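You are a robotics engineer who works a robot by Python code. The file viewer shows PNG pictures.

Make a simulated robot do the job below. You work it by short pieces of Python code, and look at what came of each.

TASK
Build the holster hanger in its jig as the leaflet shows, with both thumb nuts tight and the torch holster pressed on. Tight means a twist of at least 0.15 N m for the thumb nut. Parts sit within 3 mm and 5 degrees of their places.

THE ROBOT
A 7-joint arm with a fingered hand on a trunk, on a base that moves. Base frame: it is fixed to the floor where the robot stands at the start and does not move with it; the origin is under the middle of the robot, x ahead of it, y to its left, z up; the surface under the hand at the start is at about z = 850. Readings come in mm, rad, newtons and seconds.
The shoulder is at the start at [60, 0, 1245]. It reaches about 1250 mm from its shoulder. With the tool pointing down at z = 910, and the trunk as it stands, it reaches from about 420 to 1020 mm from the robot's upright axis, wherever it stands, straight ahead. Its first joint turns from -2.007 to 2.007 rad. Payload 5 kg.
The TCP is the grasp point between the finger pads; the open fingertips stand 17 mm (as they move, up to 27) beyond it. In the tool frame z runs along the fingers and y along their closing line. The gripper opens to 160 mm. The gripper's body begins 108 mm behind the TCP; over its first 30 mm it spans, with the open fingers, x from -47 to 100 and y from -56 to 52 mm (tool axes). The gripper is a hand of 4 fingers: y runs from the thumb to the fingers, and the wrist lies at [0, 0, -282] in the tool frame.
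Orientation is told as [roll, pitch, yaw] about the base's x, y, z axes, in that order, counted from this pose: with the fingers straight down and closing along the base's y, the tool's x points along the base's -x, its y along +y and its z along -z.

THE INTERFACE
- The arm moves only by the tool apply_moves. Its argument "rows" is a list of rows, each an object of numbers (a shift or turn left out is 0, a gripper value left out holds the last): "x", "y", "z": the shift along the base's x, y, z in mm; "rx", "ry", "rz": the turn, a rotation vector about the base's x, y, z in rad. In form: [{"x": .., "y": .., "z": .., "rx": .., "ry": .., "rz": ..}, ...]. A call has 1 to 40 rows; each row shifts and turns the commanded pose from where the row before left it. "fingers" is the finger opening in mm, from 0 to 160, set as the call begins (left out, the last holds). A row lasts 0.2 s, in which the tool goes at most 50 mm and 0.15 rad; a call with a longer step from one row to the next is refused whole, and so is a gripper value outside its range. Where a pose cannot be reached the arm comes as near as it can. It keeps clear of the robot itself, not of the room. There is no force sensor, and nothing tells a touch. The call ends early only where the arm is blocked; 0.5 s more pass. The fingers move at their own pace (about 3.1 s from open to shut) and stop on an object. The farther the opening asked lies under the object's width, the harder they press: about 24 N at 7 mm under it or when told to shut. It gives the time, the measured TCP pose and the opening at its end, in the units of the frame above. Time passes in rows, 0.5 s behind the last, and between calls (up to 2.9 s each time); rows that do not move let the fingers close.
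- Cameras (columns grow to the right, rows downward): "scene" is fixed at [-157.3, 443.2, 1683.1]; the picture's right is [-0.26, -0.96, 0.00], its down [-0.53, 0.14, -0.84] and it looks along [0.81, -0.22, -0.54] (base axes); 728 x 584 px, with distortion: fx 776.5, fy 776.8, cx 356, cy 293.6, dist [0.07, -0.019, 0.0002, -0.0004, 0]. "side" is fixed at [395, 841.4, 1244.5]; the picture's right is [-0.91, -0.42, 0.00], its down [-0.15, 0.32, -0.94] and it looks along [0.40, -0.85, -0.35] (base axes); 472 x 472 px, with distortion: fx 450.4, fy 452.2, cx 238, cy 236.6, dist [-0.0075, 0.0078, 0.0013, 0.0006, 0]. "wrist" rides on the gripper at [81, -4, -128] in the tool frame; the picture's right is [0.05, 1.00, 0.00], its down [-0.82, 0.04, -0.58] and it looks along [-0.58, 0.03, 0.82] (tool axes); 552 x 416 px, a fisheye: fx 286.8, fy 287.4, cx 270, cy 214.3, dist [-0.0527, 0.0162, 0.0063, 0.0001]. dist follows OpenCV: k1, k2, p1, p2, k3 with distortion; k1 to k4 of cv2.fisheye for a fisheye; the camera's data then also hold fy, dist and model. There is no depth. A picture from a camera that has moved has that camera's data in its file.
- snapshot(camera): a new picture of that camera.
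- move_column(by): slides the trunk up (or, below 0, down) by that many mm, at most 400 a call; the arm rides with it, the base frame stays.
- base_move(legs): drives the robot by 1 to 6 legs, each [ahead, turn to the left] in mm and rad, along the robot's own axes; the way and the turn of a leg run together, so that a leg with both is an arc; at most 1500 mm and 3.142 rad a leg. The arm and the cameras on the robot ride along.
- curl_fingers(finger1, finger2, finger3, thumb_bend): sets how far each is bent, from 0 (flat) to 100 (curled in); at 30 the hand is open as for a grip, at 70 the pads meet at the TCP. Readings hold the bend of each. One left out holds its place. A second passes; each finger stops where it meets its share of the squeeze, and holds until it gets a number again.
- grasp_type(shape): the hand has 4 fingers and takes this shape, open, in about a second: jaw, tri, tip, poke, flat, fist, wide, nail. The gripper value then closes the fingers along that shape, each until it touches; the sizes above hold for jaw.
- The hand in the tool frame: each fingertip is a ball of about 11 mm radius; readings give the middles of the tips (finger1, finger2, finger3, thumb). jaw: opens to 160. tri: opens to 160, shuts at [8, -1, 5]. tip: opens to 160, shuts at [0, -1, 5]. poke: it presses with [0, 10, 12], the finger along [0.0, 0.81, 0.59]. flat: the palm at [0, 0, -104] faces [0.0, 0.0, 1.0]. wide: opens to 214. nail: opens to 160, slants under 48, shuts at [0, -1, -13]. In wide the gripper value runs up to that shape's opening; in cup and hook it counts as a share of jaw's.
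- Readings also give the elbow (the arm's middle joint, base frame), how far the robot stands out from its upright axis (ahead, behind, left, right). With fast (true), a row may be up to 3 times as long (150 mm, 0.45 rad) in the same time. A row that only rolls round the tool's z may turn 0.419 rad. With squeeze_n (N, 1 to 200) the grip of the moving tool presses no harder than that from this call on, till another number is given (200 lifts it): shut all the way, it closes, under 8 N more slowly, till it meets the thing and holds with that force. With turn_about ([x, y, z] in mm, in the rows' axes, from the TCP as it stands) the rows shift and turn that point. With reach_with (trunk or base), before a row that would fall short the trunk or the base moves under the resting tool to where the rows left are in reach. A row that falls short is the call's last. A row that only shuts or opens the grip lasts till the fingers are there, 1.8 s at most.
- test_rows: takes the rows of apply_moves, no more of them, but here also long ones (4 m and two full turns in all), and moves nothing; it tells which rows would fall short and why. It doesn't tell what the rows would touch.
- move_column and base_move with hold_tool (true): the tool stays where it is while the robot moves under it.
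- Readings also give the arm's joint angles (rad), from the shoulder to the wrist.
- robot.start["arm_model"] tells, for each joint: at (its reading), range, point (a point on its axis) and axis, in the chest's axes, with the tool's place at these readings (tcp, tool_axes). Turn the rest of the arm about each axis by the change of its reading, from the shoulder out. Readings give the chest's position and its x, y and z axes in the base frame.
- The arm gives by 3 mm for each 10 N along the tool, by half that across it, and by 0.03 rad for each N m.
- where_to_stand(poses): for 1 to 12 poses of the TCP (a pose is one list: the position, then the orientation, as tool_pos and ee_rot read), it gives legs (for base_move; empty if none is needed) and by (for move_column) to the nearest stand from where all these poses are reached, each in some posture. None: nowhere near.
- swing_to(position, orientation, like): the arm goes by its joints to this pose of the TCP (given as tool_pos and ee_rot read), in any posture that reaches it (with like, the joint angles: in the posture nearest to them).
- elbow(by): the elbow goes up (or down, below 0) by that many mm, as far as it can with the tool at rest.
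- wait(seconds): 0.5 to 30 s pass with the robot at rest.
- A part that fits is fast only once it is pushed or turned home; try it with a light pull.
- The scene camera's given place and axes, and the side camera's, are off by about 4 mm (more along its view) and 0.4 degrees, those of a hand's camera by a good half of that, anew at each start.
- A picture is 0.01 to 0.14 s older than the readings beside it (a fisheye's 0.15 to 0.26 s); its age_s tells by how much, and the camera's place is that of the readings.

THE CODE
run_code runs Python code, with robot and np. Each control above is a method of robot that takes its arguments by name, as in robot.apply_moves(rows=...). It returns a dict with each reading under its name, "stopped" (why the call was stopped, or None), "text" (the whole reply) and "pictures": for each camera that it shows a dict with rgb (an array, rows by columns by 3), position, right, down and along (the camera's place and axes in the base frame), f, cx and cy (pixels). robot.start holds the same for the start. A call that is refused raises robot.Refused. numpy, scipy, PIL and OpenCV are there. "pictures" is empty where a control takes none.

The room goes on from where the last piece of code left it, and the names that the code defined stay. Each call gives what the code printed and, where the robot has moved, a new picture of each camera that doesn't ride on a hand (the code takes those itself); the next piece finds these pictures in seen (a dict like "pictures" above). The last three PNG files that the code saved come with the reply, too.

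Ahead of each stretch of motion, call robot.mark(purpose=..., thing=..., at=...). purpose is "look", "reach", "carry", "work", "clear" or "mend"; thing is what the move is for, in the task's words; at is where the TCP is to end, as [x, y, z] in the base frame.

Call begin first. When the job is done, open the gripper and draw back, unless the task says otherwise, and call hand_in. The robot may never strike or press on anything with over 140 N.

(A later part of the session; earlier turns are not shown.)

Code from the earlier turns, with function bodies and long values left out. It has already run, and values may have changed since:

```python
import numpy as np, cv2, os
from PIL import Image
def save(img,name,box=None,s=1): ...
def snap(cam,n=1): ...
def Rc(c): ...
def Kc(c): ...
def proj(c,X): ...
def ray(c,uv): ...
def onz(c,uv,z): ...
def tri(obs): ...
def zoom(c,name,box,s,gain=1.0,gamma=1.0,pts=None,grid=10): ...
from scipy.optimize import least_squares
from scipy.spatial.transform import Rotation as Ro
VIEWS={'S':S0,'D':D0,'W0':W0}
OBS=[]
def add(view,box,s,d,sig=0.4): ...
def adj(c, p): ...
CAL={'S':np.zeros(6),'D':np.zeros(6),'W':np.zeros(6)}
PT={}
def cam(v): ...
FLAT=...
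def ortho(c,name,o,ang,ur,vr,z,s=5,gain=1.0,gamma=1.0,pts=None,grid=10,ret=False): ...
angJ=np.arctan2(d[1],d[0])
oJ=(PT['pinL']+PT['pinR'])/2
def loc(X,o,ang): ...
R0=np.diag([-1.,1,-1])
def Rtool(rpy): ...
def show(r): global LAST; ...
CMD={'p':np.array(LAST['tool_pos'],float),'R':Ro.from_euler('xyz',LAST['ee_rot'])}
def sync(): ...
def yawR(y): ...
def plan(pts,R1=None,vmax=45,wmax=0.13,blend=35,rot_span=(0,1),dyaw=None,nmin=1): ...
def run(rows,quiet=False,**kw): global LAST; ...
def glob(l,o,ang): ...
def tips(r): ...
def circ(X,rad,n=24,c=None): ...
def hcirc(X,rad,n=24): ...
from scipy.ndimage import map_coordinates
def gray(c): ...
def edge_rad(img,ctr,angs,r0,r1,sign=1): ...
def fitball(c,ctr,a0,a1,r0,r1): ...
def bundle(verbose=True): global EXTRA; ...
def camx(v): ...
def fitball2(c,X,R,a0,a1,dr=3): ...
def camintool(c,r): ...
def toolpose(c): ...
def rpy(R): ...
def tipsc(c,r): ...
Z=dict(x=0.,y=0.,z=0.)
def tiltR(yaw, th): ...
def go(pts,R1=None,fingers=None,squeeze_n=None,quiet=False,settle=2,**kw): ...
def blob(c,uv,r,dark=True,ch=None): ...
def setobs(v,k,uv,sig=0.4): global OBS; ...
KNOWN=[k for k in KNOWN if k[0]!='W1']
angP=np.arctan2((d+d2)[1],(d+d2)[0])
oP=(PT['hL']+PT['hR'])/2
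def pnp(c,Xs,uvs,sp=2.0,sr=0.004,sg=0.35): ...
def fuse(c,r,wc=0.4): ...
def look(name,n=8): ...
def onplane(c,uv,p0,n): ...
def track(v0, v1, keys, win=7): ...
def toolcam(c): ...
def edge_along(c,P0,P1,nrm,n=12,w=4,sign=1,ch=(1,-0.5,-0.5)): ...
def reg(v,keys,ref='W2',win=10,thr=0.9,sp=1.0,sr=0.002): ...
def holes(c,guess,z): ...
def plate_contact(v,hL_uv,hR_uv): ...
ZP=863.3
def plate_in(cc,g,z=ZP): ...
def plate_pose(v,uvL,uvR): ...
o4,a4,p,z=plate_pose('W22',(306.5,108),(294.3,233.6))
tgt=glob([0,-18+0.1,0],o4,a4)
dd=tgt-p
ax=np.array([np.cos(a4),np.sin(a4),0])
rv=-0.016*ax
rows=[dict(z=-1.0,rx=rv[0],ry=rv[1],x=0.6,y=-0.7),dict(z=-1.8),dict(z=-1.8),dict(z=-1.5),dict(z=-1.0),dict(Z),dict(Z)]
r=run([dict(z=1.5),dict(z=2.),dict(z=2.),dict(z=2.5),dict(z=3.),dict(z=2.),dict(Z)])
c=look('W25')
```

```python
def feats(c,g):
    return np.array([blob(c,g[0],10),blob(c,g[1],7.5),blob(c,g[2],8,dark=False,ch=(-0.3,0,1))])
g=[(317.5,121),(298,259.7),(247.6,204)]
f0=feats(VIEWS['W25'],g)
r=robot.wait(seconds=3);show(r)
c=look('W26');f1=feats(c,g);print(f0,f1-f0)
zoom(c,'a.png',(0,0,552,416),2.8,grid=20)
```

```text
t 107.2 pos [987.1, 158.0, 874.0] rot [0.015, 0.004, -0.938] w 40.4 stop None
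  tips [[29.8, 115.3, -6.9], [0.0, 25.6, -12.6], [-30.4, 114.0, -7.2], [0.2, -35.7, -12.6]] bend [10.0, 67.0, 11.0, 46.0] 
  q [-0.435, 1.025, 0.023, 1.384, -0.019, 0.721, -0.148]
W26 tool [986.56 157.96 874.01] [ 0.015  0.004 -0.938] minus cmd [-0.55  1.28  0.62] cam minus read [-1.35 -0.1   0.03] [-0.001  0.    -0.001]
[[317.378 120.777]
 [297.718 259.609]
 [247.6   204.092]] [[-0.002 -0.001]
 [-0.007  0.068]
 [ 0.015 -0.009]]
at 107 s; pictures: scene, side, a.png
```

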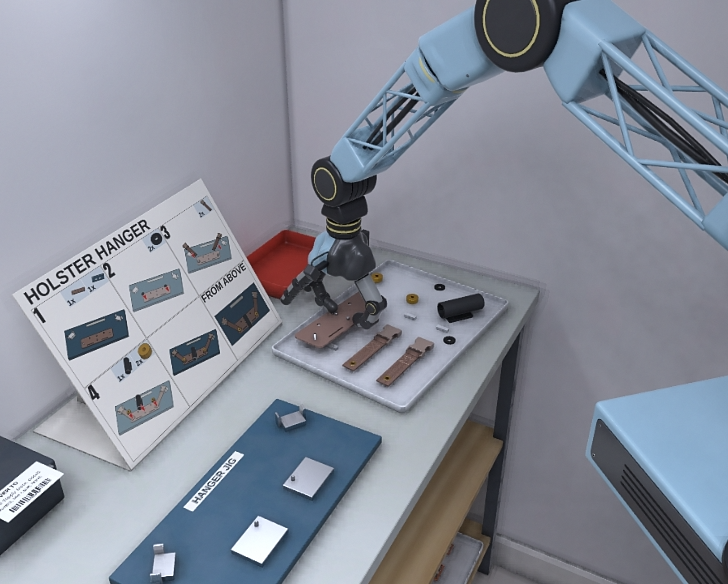

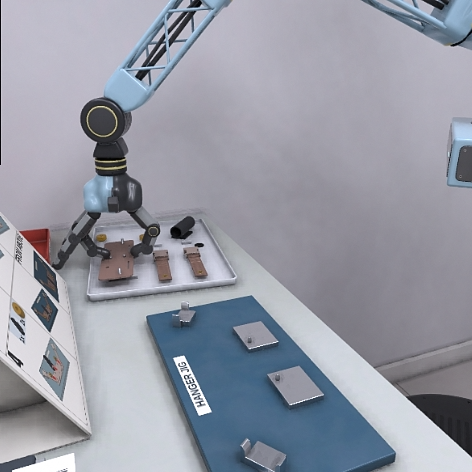

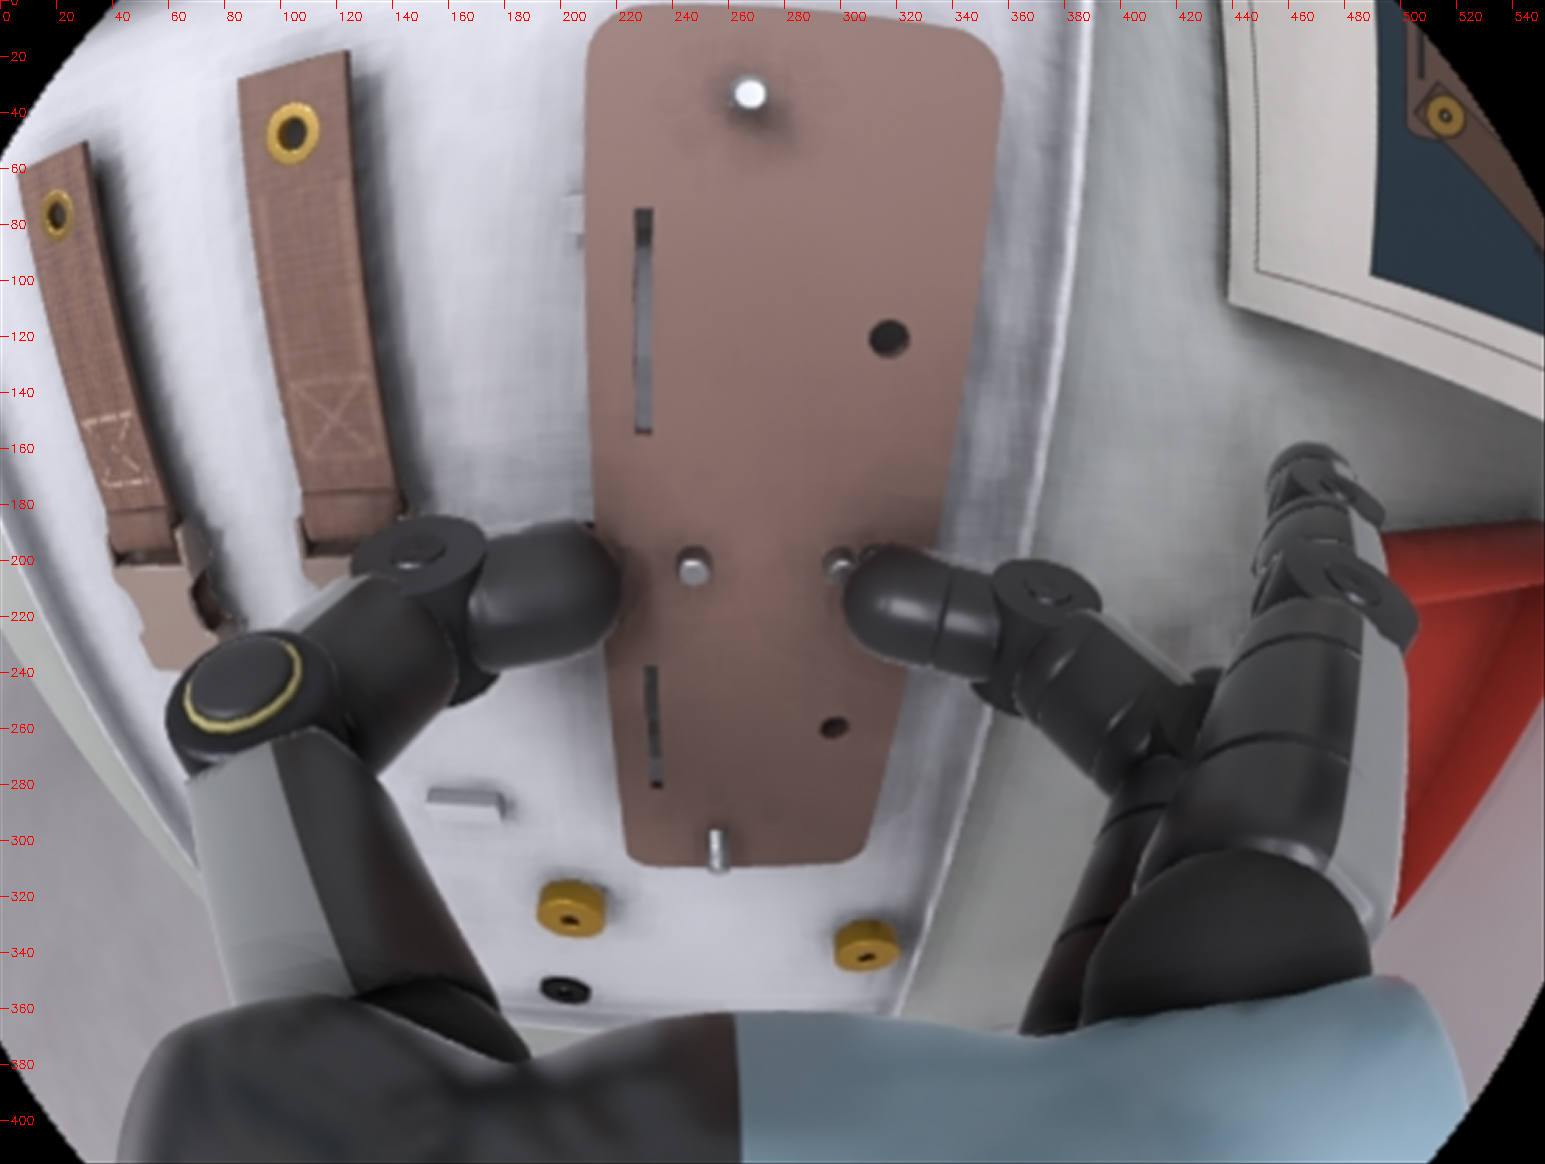

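```python
def fit_plate(c,o0,R0_,holes_uv,dims=(14.3,-50.4,100.1),free_dims=False,flat=None,skip=(-22,32)):
    g=c['rgb']@np.array([1,0,-1.]);x=np.zeros(6);dims=np.array(dims,float)
    def pose(x): return o0+x[:3],Ro.from_rotvec(x[3:6]).as_matrix()@R0_
    S=[]
    for u in np.arange(-88,89,4.):
        if skip[0]<u<skip[1]: continue
        S.append((0,np.array([u,0,0.]),np.array([0,1.,0])));S.append((1,np.array([u,0,0.]),np.array([0,-1.,0])))
    for v in np.arange(-40,5,4.):
        S.append((2,np.array([0,v,0.]),np.array([-1.,0,0])))
        if abs(v+26)>7: S.append((3,np.array([0,v,0.]),np.array([1.,0,0])))
    def mp(k,P,d):
        P=P.copy()
        if k==0:P[1]=d[0]
        elif k==1:P[1]=d[1]
        elif k==2:P[0]=-d[2]
        else:P[0]=d[2]
        return P
    for it,w in enumerate((4,2,1.5)):
        o,R=pose(x);M=[]
        for k,P,n in S:
            s=np.arange(-w,w,0.05);uv=proj(c,o+(mp(k,P,dims)+np.outer(s,n))@R.T)
            if uv[:,1].min()<1 or uv[:,1].max()>414: continue
            p=map_coordinates(g,[uv[:,1],uv[:,0]],order=3);gr=-np.gradient(p);i=np.argmax(gr)
            if 2<i<len(s)-3 and p[0]-p[-1]>12: M.append((k,P,n,uv[i]))
        rays=ray(c,np.array([m[3] for m in M]))
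        def res(y):
            o,R=pose(y);d=dims+(y[6:9] if free_dims else 0)
            X=c['position']+rays*(((o-c['position'])@R[:,2])/(rays@R[:,2]))[:,None];L=(X-o)@R
            r=[(L[j]-mp(m[0],m[1],d))@m[2]/0.25 for j,m in enumerate(M)]
            hh=(proj(c,o+np.array([[-45,0,0],[45,0,0.]])@R.T)-holes_uv).ravel()/0.15
            return np.r_[r,hh,(R[:2,2]/1e-4 if flat else [])]
        s=least_squares(res,np.r_[x,np.zeros(3)] if free_dims else x,loss='soft_l1');x=s.x[:6]
        if free_dims: dims=dims+s.x[6:9]
    print('n',len(M),'rms',np.sqrt(np.mean(s.fun**2)).round(2),'dims',dims.round(2));return pose(x)+(dims,)
Rz=lambda a:Ro.from_euler('z',a).as_matrix()
c=cam('W22');hu=np.array([blob(c,(306.5,108),8.5),blob(c,(294.3,233.6),6.5)])
o,R,DIMS=fit_plate(c,o4,Rz(a4),hu,free_dims=True,flat=True,skip=(0,0))
o,R,_=fit_plate(c,o4,Rz(a4),hu,dims=DIMS,skip=(-22,32));print(o,Ro.from_matrix(R).as_euler('xyz'),Ro.from_matrix(Rz(-a4)@R).as_rotvec())
c=cam('W26');h1,h2=onz(c,f1[0],873.8)[0],onz(c,f1[1],873.0)[0]
o,R,_=fit_plate(c,(h1+h2)/2,Rz(np.arctan2((h2-h1)[1],(h2-h1)[0])),f1[:2],dims=DIMS)
p,Rt=toolpose(VIEWS['W26']);PIT=((o-p)@Rt,Rt.T@R)
print(o,Ro.from_matrix(R).as_euler('xyz'),'in tool',PIT[0])
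for nm,a,b in(('tabR1',(275.3,411.7),(172.5,314)),):
    X,e=tri([(cam('S'),a),(cam('D'),b)]);print(nm,loc(X,oJ,angJ),e)
```

```text
n 110 rms 0.48 dims [ 14.57 -50.34  99.76]
n 84 rms 0.51 dims [ 14.57 -50.34  99.76]
[1001.251  169.2    862.779] [-0.001  0.001 -0.933] [-0.001  0.001  0.003]
n 77 rms 0.35 dims [ 14.57 -50.34  99.76]
[1002.541  170.759  874.061] [-0.05   0.016 -0.933] in tool [ 0.876 20.454  0.25 ]
tabR1 [138.518  89.101 888.041] [array([0.04, 0.2 ]), array([-0.17, -0.21])]
at 107 s; pictures: none, as the robot has not moved
```

```python
d=PT['pinR']-PT['pinL'];d2=(PT['pRA']+PT['pRB']-PT['pLC']-PT['pLD']); angJ=np.arctan2((d+d2)[1],(d+d2)[0]); oJ=(PT['pinL']+PT['pinR'])/2
print(oJ,angJ)
def tool_for(o,Rp,IT):
    Rt=Rp@IT[1].T;return o-Rt@IT[0],Ro.from_matrix(Rt@R0)
pt,Rc_=tool_for(glob([0,-28,902],oJ,angJ),Rz(angJ),PIT);print(pt,Rc_.as_euler('xyz'),loc(CMD['p'],oJ,angJ))
l0=loc(CMD['p'],oJ,angJ)
way=[glob([l0[0],l0[1]-6,910],oJ,angJ),glob([360,55,912],oJ,angJ),glob([120,-35,912],oJ,angJ),pt]
rows=plan(way,Rc_,vmax=26,blend=45,rot_span=(0.03,0.9));print(len(rows),[round(np.linalg.norm([w['x'],w['y'],w['z']])) for w in rows])
print(robot.test_rows(rows=rows)['text'])
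r=run(rows+[dict(Z)]*3)
c=look('W27');cc=cam('W27')
print(feats(c,g)-f1)
zoom(c,'a.png',(0,0,552,416),2.8,grid=20,pts=proj(cc,np.array([PT[k] for k in PT if k[0] in 'cjlp'])))
```

```text
[583.993 355.581 876.103] -0.753608445920878
[551.409 319.741 900.93 ] [ 0.065 -0.012 -0.76 ] [430.062 130.798 873.394]
22 [8, 16, 25, 25, 25, 25, 25, 25, 25, 25, 25, 25, 25, 25, 25, 25, 25, 25, 25, 25, 17, 8]
every row is in reach
fingertips at the last pose, as now bent (base frame): [[607.0, 424.0, 916.0], [568.0, 339.0, 915.0], [650.0, 382.0, 916.0], [525.0, 294.0, 912.0]]
t 112.3 pos [551.7, 321.3, 901.1] rot [0.064, -0.008, -0.757] w 40.4 stop None
  tips [[29.8, 115.3, -6.9], [0.0, 25.6, -12.6], [-30.4, 114.0, -7.2], [0.2, -35.7, -12.6]] bend [10.0, 67.0, 11.0, 46.0] 
  q [-1.11, 0.717, -0.031, 2.042, -0.014, 0.321, 0.307]
  cmd [551.4 319.7 900.9] [ 0.065 -0.012 -0.76 ] err [0.3 1.6 0.2]
W27 tool [551.4  321.36 900.85] [ 0.065 -0.008 -0.756] minus cmd [-0.01  1.62 -0.08] cam minus read [-0.76  0.16 -0.63] [0.002 0.    0.002]
[[ 1.633  0.598]
 [ 0.655  1.566]
 [ 0.304 -0.368]]
at 112 s; pictures: scene, side, a.png
```

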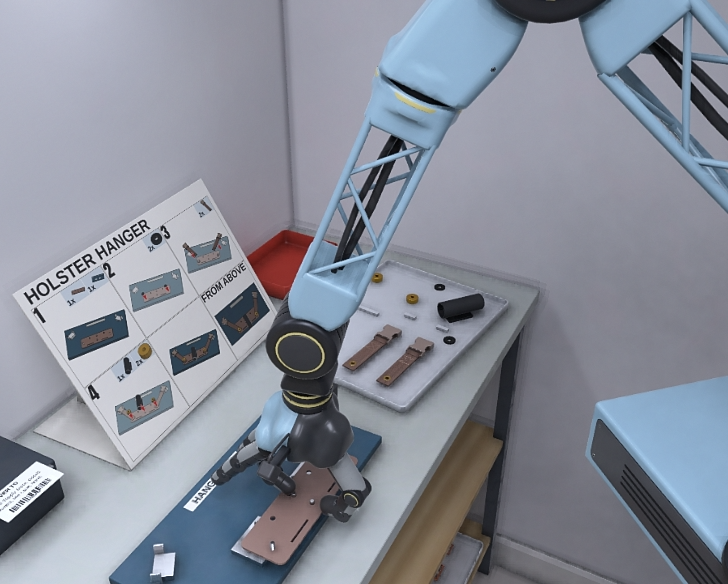

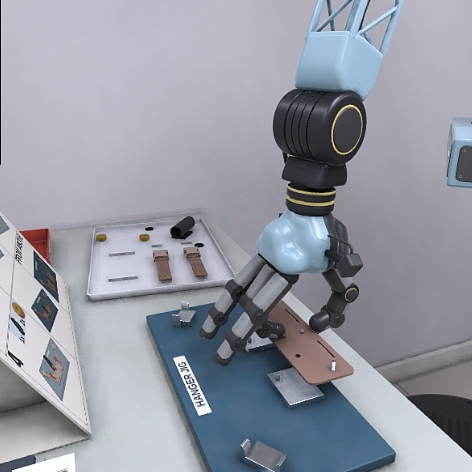

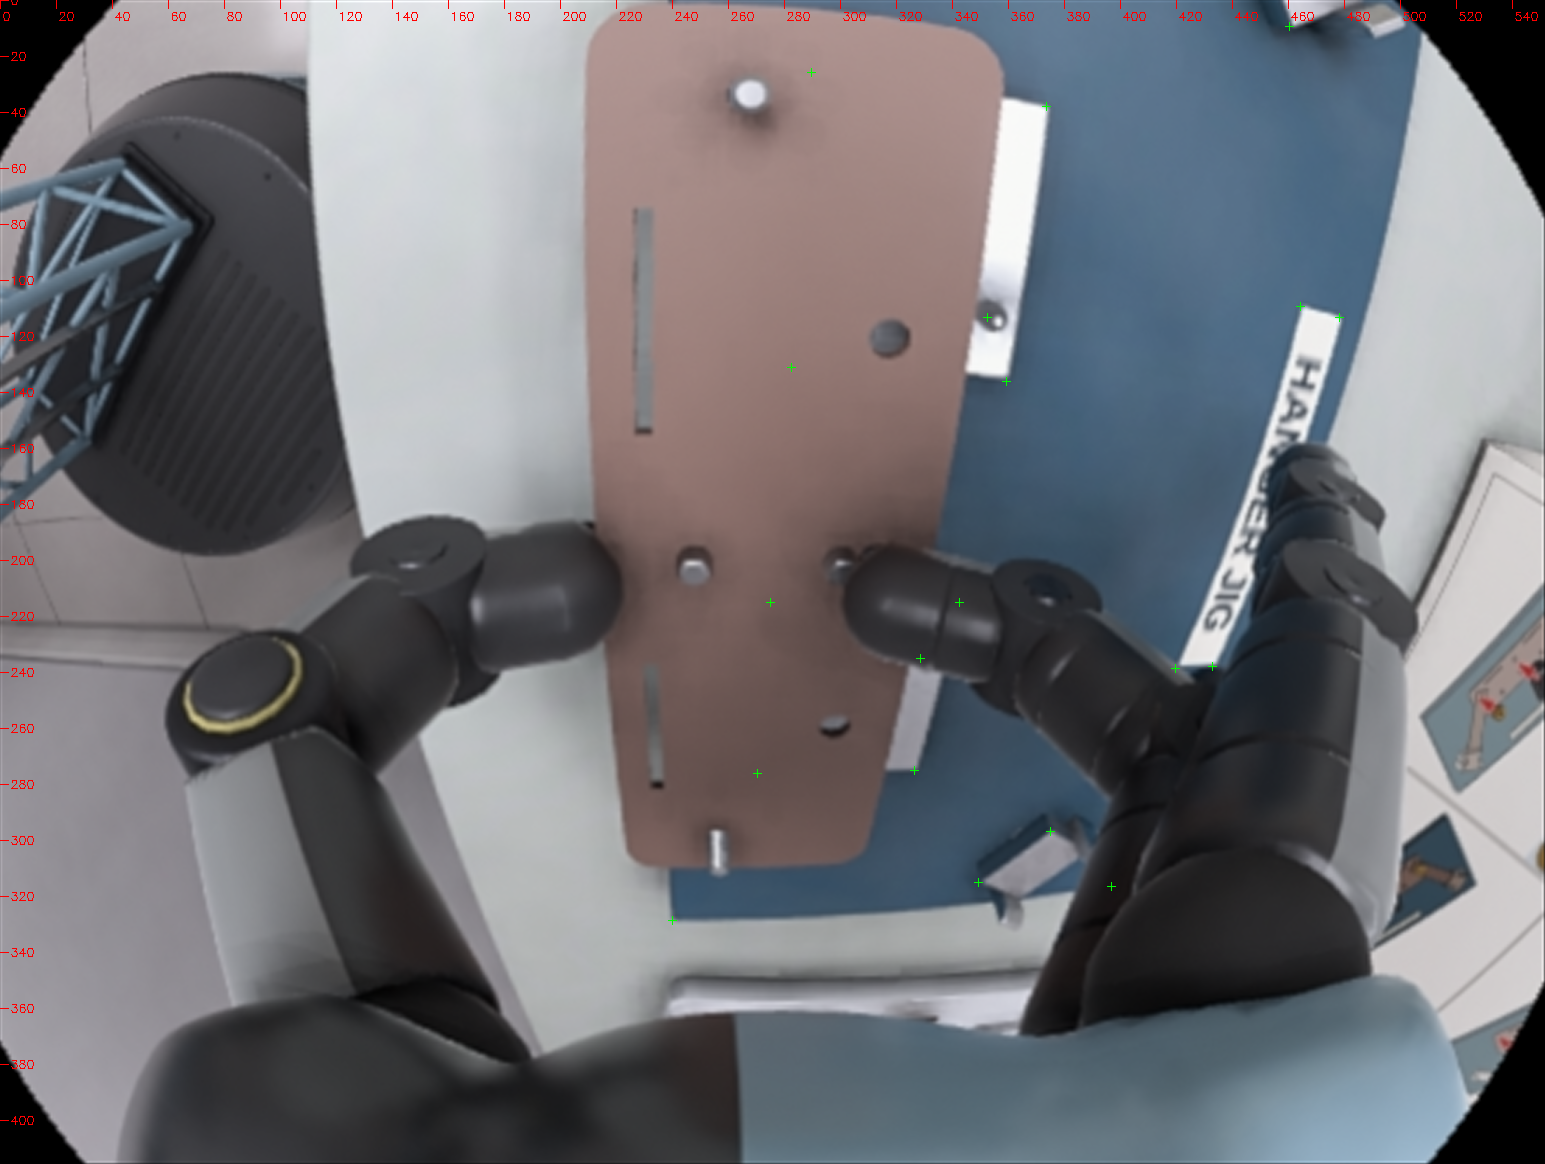

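```python
def multi(c,name,ctrs,r=14,s=12,gamma=1.0,pts=None,cols=4,gain=1.0):
    ims=[]
    for u,v in ctrs:
        u,v=int(round(u)),int(round(v));zoom(c,'_t.png',(u-r,v-r,u+r,v+r),s,gamma=gamma,pts=pts,grid=5,gain=gain);ims.append(np.array(Image.open('_t.png')))
    while len(ims)%cols: ims.append(0*ims[0])
    os.remove('_t.png')
    Image.fromarray(np.vstack([np.hstack(ims[i:i+cols]) for i in range(0,len(ims),cols)])).save(name)
ks=['pLD','pinL','pLA','pRA','jB','lC','lD','lB','lA','cR1','cR2','cL1']
multi(c,'a.png',proj(cc,np.array([PT[k] for k in ks])),r=12,s=16)
print([(k,np.round(proj(cc,PT[k])[0]).tolist()) for k in ks])
```

```text
[('pLD', [374.0, 38.0]), ('pinL', [353.0, 113.0]), ('pLA', [359.0, 136.0]), ('pRA', [326.0, 275.0]), ('jB', [240.0, 329.0]), ('lC', [464.0, 109.0]), ('lD', [478.0, 113.0]), ('lB', [420.0, 239.0]), ('lA', [433.0, 238.0]), ('cR1', [375.0, 297.0]), ('cR2', [349.0, 315.0]), ('cL1', [460.0, 9.0])]
at 112 s; pictures: a.png
```

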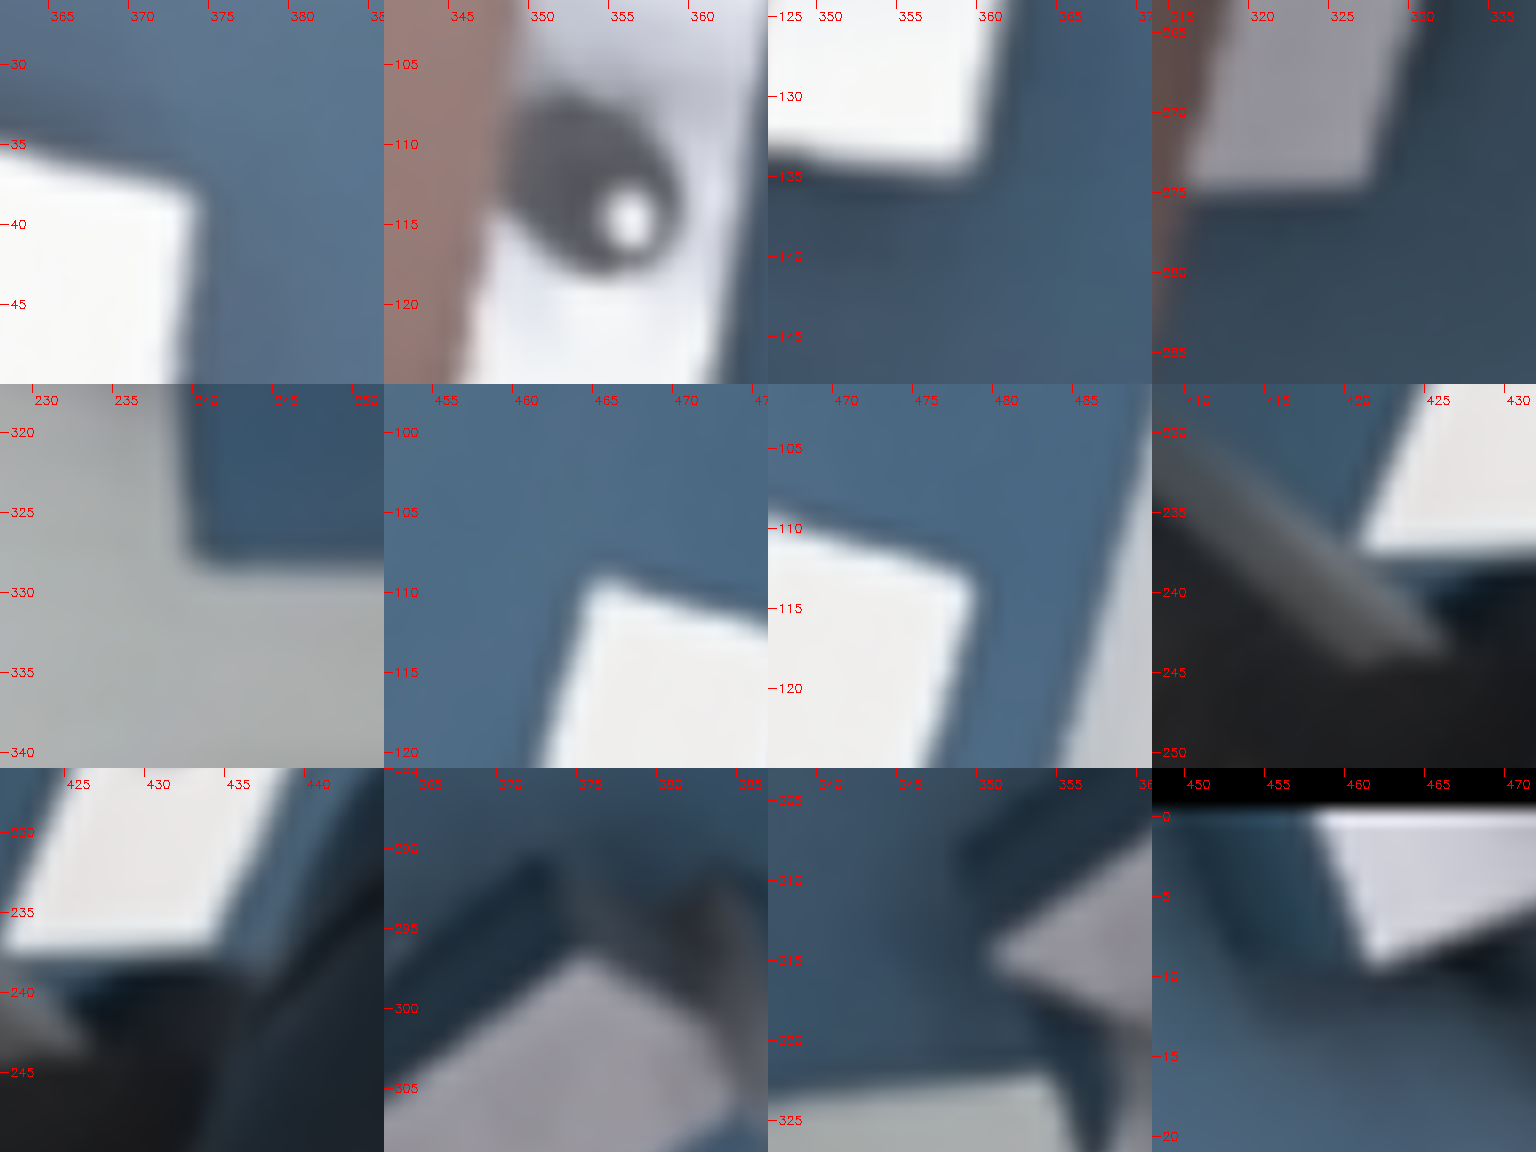

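```python
for k,uv in dict(pLD=(374.7,37.6),pLA=(359.9,135.2),pRA=(327.3,274.6),jB=(239.3,328.9),lC=(464.6,108.7),lD=(479.3,113.0),lB=(420.6,237.8),lA=(434.2,237.2),cR1=(375.4,296.5),cR2=(350,314.6),cL1=(461.5,9.9),pinL=(353.9,112.8)).items(): setobs('W27',k,uv,0.45)
import inspect
ESIG=np.array([.6,.6,.6,.0015,.0015,.0015])
def bundle(verbose=True):
    from collections import Counter
    cnt=Counter(o[1] for o in OBS); names=sorted(n for n in cnt if cnt[n]>1)
    obs=[o for o in OBS if cnt[o[1]]>1]
    X0=[PT[n] if n in PT else tri([(cam(o[0]),o[2]) for o in obs if o[1]==n])[0] for n in names]
    wv=[v for v in VIEWS if v[0]=='W' and any(o[0]==v for o in obs)]
    idx={n:i for i,n in enumerate(names)}
    byv={v:[o for o in obs if o[0]==v] for v in VIEWS}
    pre={v:([idx[o[1]] for o in oo],np.array([o[2] for o in oo]),np.array([o[3] for o in oo])[:,None]) for v,oo in byv.items() if oo}
    def un(x):
        C={'S':x[0:6],'D':x[6:12],'W':x[12:18]}; E=x[18:18+6*len(wv)].reshape(-1,6); X=x[18+6*len(wv):].reshape(-1,3); return C,E,X
    def res(x,raw=False):
        C,E,X=un(x); r=[];rr={}
        for v,(ii,uv,sg) in pre.items():
            p=C[v[0]]+(E[wv.index(v)] if v[0]=='W' else 0)
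            e=proj(adj(VIEWS[v],p),X[ii])-uv
            if raw: rr[v]=dict(zip([o[1] for o in byv[v]],e))
            r.append((e/sg).ravel())
        kk=[]
        for v,Xk,uv,sg in KNOWN:
            e=proj(adj(VIEWS[v],C[v[0]]),Xk)[0]-uv; r.append(e/sg);kk.append(e)
        if raw: rr['known']=dict(enumerate(kk)); return rr
        for k,m in (('S',1),('D',1),('W',.6)):
            r.append(C[k]/(m*np.array([2.5,2.5,4,.0045,.0045,.0045])))
        r.append((E/ESIG).ravel())
        for g in FLAT:
            z=np.array([X[idx[n],2] for n in g if n in idx])
            if len(z)>1: r.append((z-z.mean())/0.2)
        for a,b,L in DIST:
            if a in idx and b in idx: r.append([(np.linalg.norm(X[idx[a]]-X[idx[b]])-L)/0.1])
        return np.concatenate(r)
    x0=np.r_[CAL['S'],CAL['D'],CAL['W'],np.ravel([EXTRA.get(v,np.zeros(6)) for v in wv]),np.ravel(X0)]
    s=least_squares(res,x0,x_scale='jac',loss='soft_l1',f_scale=2,max_nfev=12)
    C,E,X=un(s.x); CAL.update(C); PT.update(dict(zip(names,X)))
    EXTRA.update(dict(zip(wv,E)))
    rr=res(s.x,True)
    if verbose:
        for k in C: print(k,C[k][:3],np.degrees(C[k][3:]))
        for v in rr: print(v,'rms',np.sqrt(np.mean(np.square(list(rr[v].values())))).round(2),{k:e.round(1).tolist() for k,e in rr[v].items() if np.abs(e).max()>0.8}, EXTRA.get(v))
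    return rr
DIST=[('hL','hR',90),('pinL','pinR',90)]
rr=bundle()
def jigframe():
    global oJ,angJ
    d=PT['pinR']-PT['pinL'];d2=(PT['pRA']+PT['pRB']-PT['pLC']-PT['pLD']); angJ=np.arctan2((d+d2)[1],(d+d2)[0]); oJ=(PT['pinL']+PT['pinR'])/2
jigframe();print(oJ,angJ)
for k in PT:
    if k[0] in 'cjlp': print(k,loc(PT[k],oJ,angJ).round(1))
print('hL',PT['hL'],PT['w1'],PT['n1'])
cx=camx('W27')
for z in (879,880,881,882): print(z,loc(onz(cx,(356.3,114.6),z)[0],oJ,angJ))
p,Rt=toolpose(VIEWS['W27'])
o,R,_=fit_plate(cx,p+Rt@PIT[0],Rt@PIT[1],f1[:2],dims=DIMS);print('plate',loc(o,oJ,angJ),Ro.from_matrix(Rz(-angJ)@R).as_rotvec())
```

```text
S [-0.709 -0.874 -0.628] [ 0.22  -0.011  0.065]
D [-2.595 -1.811  3.888] [-0.077  0.394  0.132]
W [ 0.111 -0.617 -2.17 ] [-0.147  0.143 -0.307]
S rms 0.15 {} None
D rms 0.2 {} None
W0 rms 0.18 {} [ 0.089  0.122 -0.045 -0.     0.001 -0.001]
W1 rms 0.1 {} [-0.083 -0.09  -0.375 -0.    -0.     0.   ]
W2 rms 0.2 {} [ 0.443 -0.083  0.064 -0.     0.     0.   ]
W27 rms 0.2 {} [-0.192  0.084  0.077 -0.     0.    -0.   ]
known rms 0.54 {0: [1.1, 0.1], 2: [-0.8, -1.9], 15: [-0.9, 0.6]} None
[584.067 356.138 876.178] -0.7543042091849631
cL1 [-128.2   65.7  874.6]
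cL2 [-156.9   46.3  874.5]
cR1 [127.6  65.7 874.6]
cR2 [156.3  46.1 874.5]
jA [187.5 121.4 865.6]
jB [188.3 -67.5 865.7]
lA [ 59.9 110.2 865.8]
lB [ 60.   93.8 865.7]
lC [-60.6  93.2 865.7]
lD [-60.8 109.8 865.8]
pLA [-30.3   7.8 873.1]
pLB [-30.1 -39.5 873.1]
pLC [-91.8 -39.8 873.1]
pLD [-92.    7.7 873.1]
pRA [ 91.9   7.9 873.2]
pRB [ 91.6 -39.9 873.1]
pRC [ 29.8 -40.  873.2]
pRD [ 29.3   8.  873.2]
pinL [-45.    0.1 876.1]
pinR [ 45.   -0.1 876.3]
hL [966.04  200.641 863.693] [891.309 -14.761 855.324] [1029.043    9.383  866.252]
879 [-44.803   0.609 879.   ]
880 [-45.062   0.204 880.   ]
881 [-45.321  -0.201 881.   ]
882 [-45.58   -0.606 882.   ]
n 77 rms 0.62 dims [ 14.57 -50.34  99.76]
plate [ -0.774 -27.459 901.96 ] [0.002 0.001 0.005]
at 112 s; pictures: none, as the robot has not moved
```

```python
c=cam('W27')
zoom(c,'a.png',(0,0,552,416),2,gamma=0.8,pts=proj(c,[PT['pinL'],PT['pinR']]),grid=50)
s=snap('scene',6);d=snap('side',6)
zoom(cam(s),'b.png',(0,0,728,584),1.5,grid=50)
zoom(cam(d),'c.png',(0,0,472,472),2,grid=50)
print(PT['pinL'],PT['pinR'],oJ,angJ)
```

```text
[551.327 387.011 876.081] [616.807 325.265 876.276] [584.067 356.138 876.178] -0.7543042091849631
at 112 s; pictures: a.png, b.png, c.png
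```

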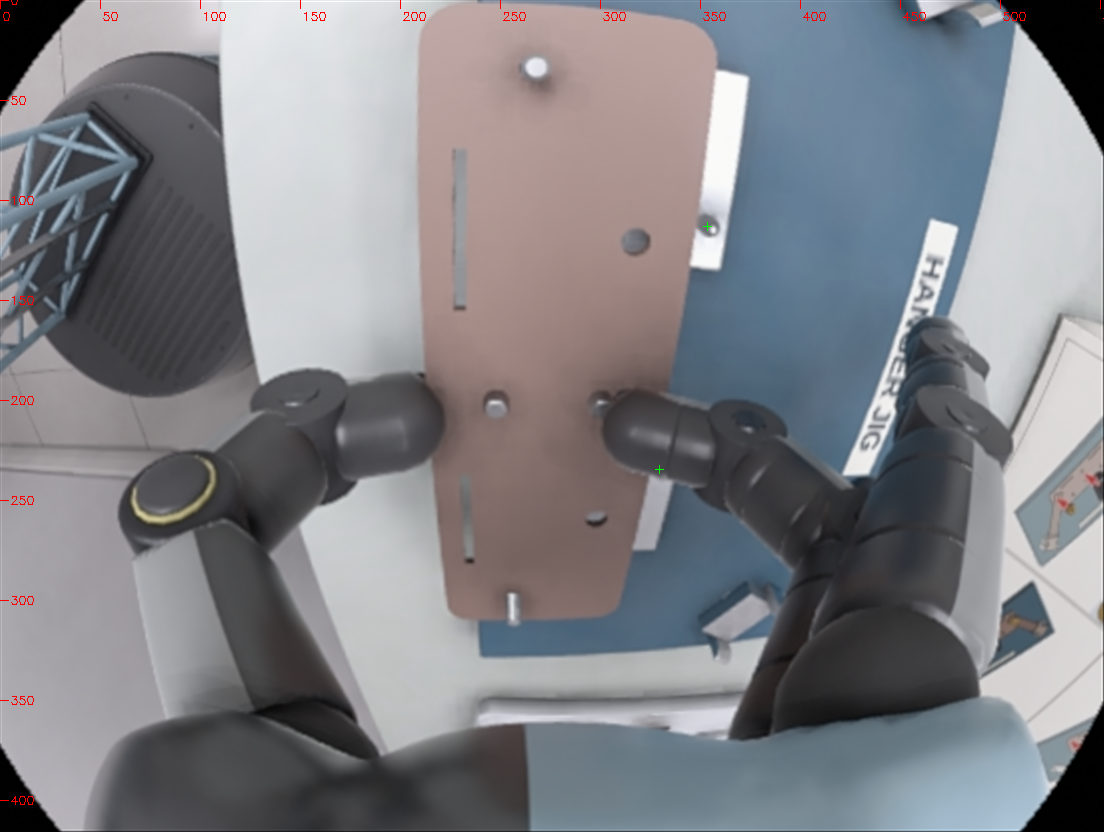

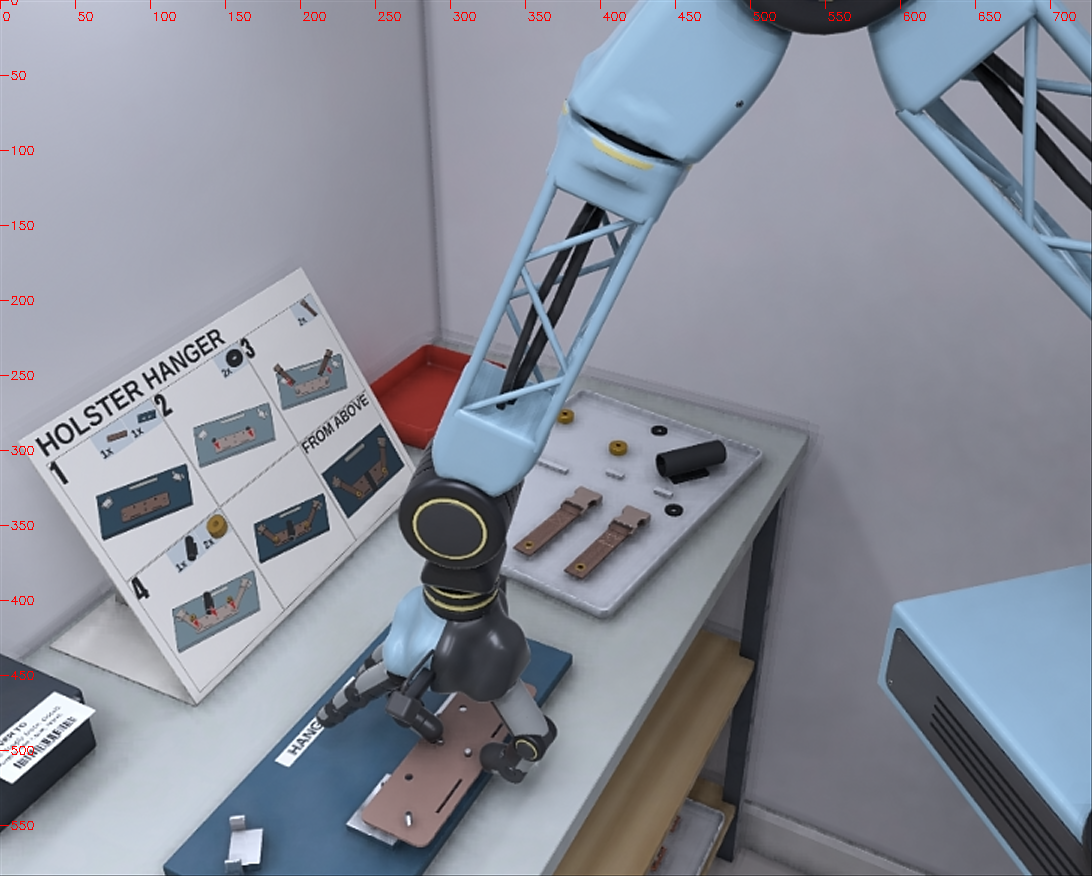

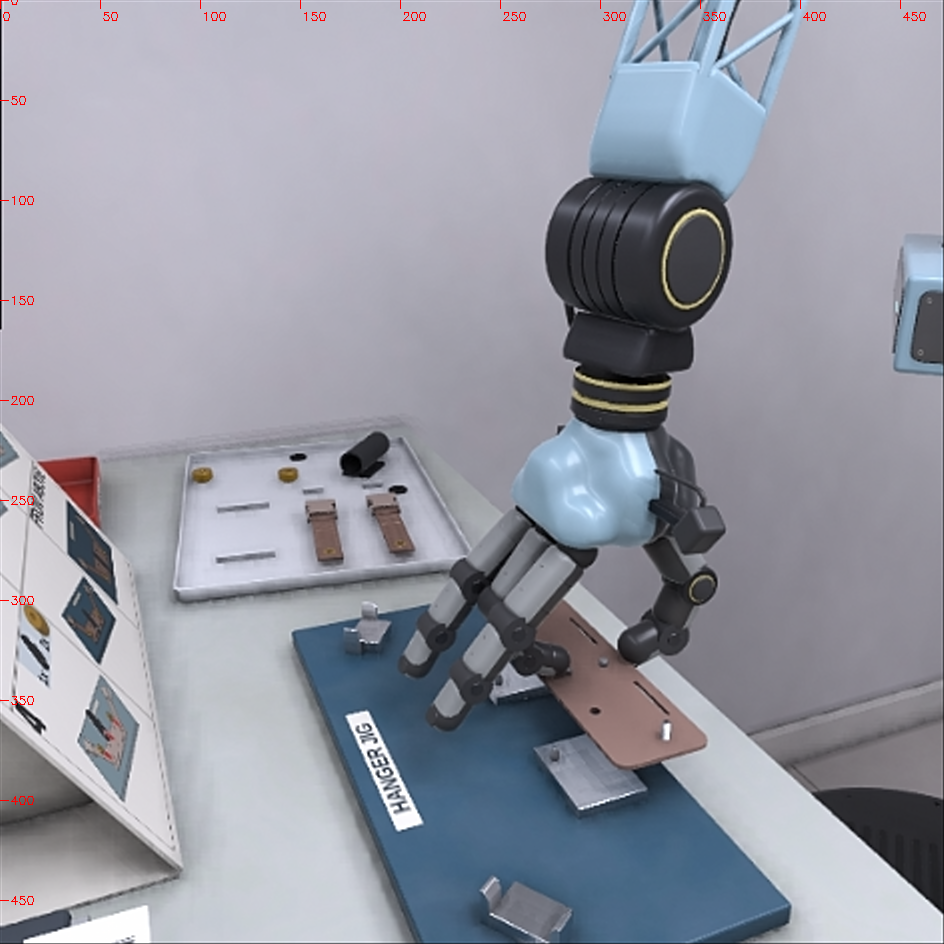

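```python
uJ=np.array([np.cos(angJ),np.sin(angJ),0]);vJ=np.array([-np.sin(angJ),np.cos(angJ),0]);zz=np.array([0,0,1.])
p1=CMD['p']+0.7*uJ+27.46*vJ-15.5*zz
robot.mark(purpose='carry',thing='hanger plate',at=list(map(float,p1-10*zz)))
R1=Ro.from_euler('z',-0.005)*CMD['R']
go([CMD['p']+0.7*uJ+24*vJ-6*zz,p1],R1,vmax=12,settle=3)
c=look('W28');c=cam(c)
zoom(c,'a.png',(200,0,420,330),3,gamma=0.8,pts=proj(c,[PT['pinL'],PT['pinR']]),grid=50)
multi(c,'b.png',f1,r=14,s=14,cols=2,pts=proj(c,[PT['pinL'],PT['pinR'],PT['pinL']+[0,0,4],PT['pinR']+[0,0,4]]))
d=snap('side',6);zoom(cam(d),'c.png',(200,290,380,420),6,grid=20)
```

```text
t 114.2 pos [570.5, 339.9, 884.0] rot [0.07, -0.013, -0.767] w 40.4 stop None
  tips [[29.8, 115.3, -6.9], [0.0, 25.6, -12.6], [-30.4, 114.0, -7.2], [0.2, -35.7, -12.6]] bend [10.0, 67.0, 11.0, 46.0] 
  q [-1.107, 0.771, -0.04, 1.97, -0.017, 0.337, 0.309]
  cmd [570.7 339.3 885.4] [ 0.065 -0.012 -0.765] err [-0.2  0.6 -1.4]
W28 tool [570.17 339.87 884.29] [ 0.069 -0.014 -0.766] minus cmd [-0.55  0.6  -1.14] cam minus read [-0.82 -0.08  0.73] [-0.002 -0.001  0.002]
at 114 s; pictures: scene, side, a.png, b.png, c.png
```

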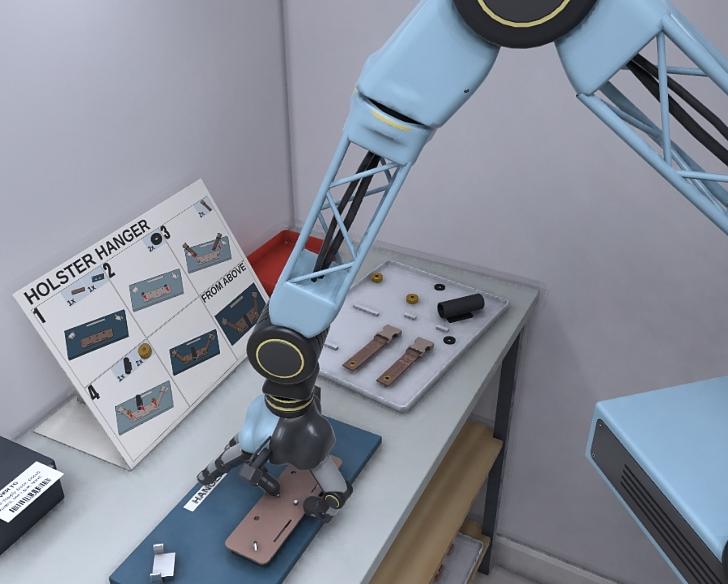

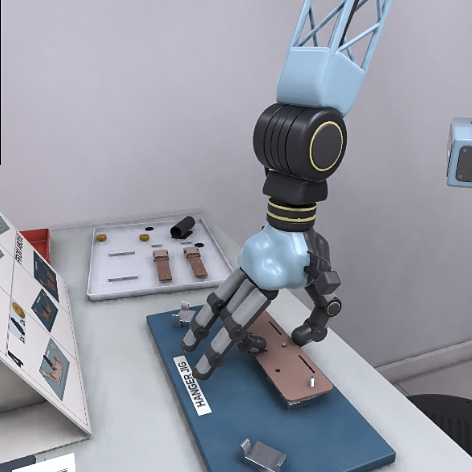

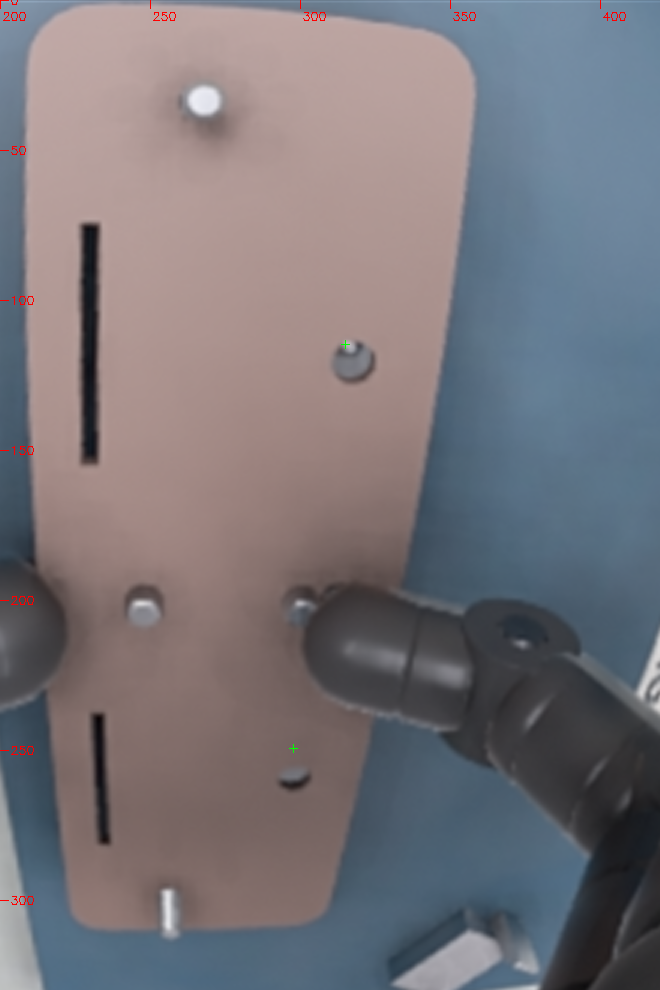

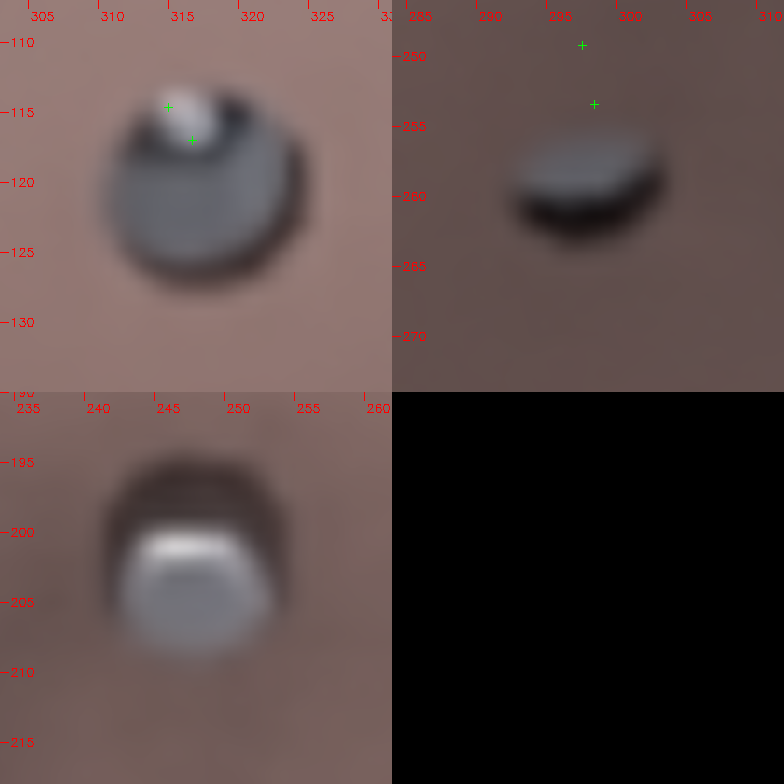

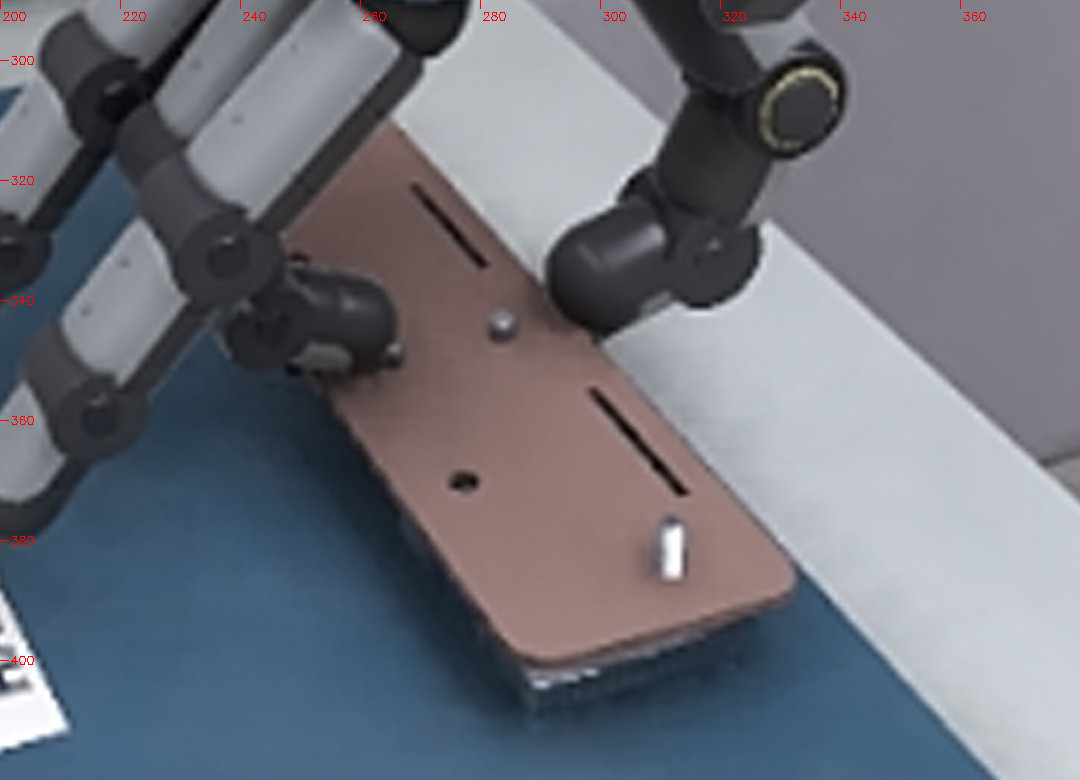

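```python
c=cam('W28')
p,R=toolpose(VIEWS['W28'])
o=p+R@PIT[0];Rp=R@PIT[1]
print(loc(o,oJ,angJ),Ro.from_matrix(Rz(-angJ)@Rp).as_rotvec())
for uv in f1[:2]: print(loc(onz(c,uv,o[2])[0],oJ,angJ))
print('pin tip',loc(onz(c,(316.4,115.0),880.3)[0],oJ,angJ))
c27=cam('W27');multi(c27,'a.png',[proj(c27,PT['pinL'])[0]],r=14,s=20,cols=1,pts=proj(c27,[PT['pinL'],PT['pinL']+[0,0,4]]))
print(loc(c['position'],oJ,angJ))
try:
    c2=reg('W28',['cL1','cL2','cR1','cR2','jA','jB','lA','lB','lC','lD'],ref='W27')
except Exception as e: print(e)
```

```text
[  0.364  -0.938 885.43 ] [ 0.003 -0.002 -0.006]
[-44.685  -0.732 885.43 ]
[ 45.556  -1.203 885.43 ]
pin tip [-46.081  -0.224 880.3  ]
[ -83.752  -33.281 1012.279]
['cL2', 'cR1', 'cR2', 'jB', 'lC', 'lD']
pnp shift [ 0.53  0.31 -1.01] rot [-0.003 -0.005 -0.   ] rms 2.43
at 114 s; pictures: a.png
```

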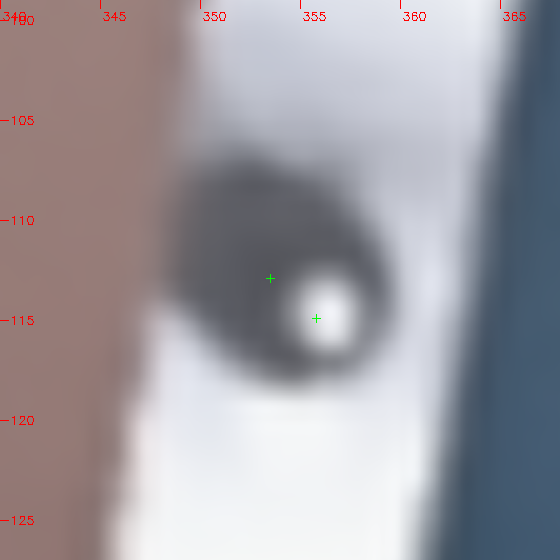

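```python
p1=CMD['p']-1.1*uJ+0.7*vJ-1.0*zz
R1=Ro.from_euler('z',0.003)*CMD['R']
rows=plan([p1],R1,vmax=3)+[dict(Z,z=-2.0),dict(Z,z=-2.0),dict(Z,z=-2.0),dict(Z,z=-2.0),dict(Z,z=-1.0)]+[dict(Z)]*2
run(rows)
c=look('W29');c=cam(c)
zoom(c,'a.png',(200,0,420,330),3,gamma=0.8,pts=proj(c,[PT['pinL'],PT['pinR']]),grid=50)
multi(c,'b.png',f1[:2],r=14,s=14,cols=2,pts=proj(c,[PT['pinL'],PT['pinR'],PT['pinL']+[0,0,4],PT['pinR']+[0,0,4]]))
d=snap('side',6);zoom(cam(d),'c.png',(200,290,380,420),6,grid=20)
```

```text
t 115.8 pos [569.7, 340.9, 874.9] rot [0.068, -0.014, -0.765] w 40.4 stop None
  tips [[29.8, 115.3, -6.9], [0.0, 25.6, -12.6], [-30.4, 114.0, -7.2], [0.2, -35.7, -12.6]] bend [10.0, 67.0, 11.0, 46.0] 
  q [-1.108, 0.789, -0.04, 1.965, -0.016, 0.326, 0.312]
  cmd [570.4 340.5 875.4] [ 0.065 -0.012 -0.762] err [-0.7  0.4 -0.5]
W29 tool [569.51 341.24 874.84] [ 0.069 -0.014 -0.766] minus cmd [-0.89  0.7  -0.59] cam minus read [-0.47  0.85 -0.16] [ 0.001 -0.    -0.002]
at 116 s; pictures: scene, side, a.png, b.png, c.png
```

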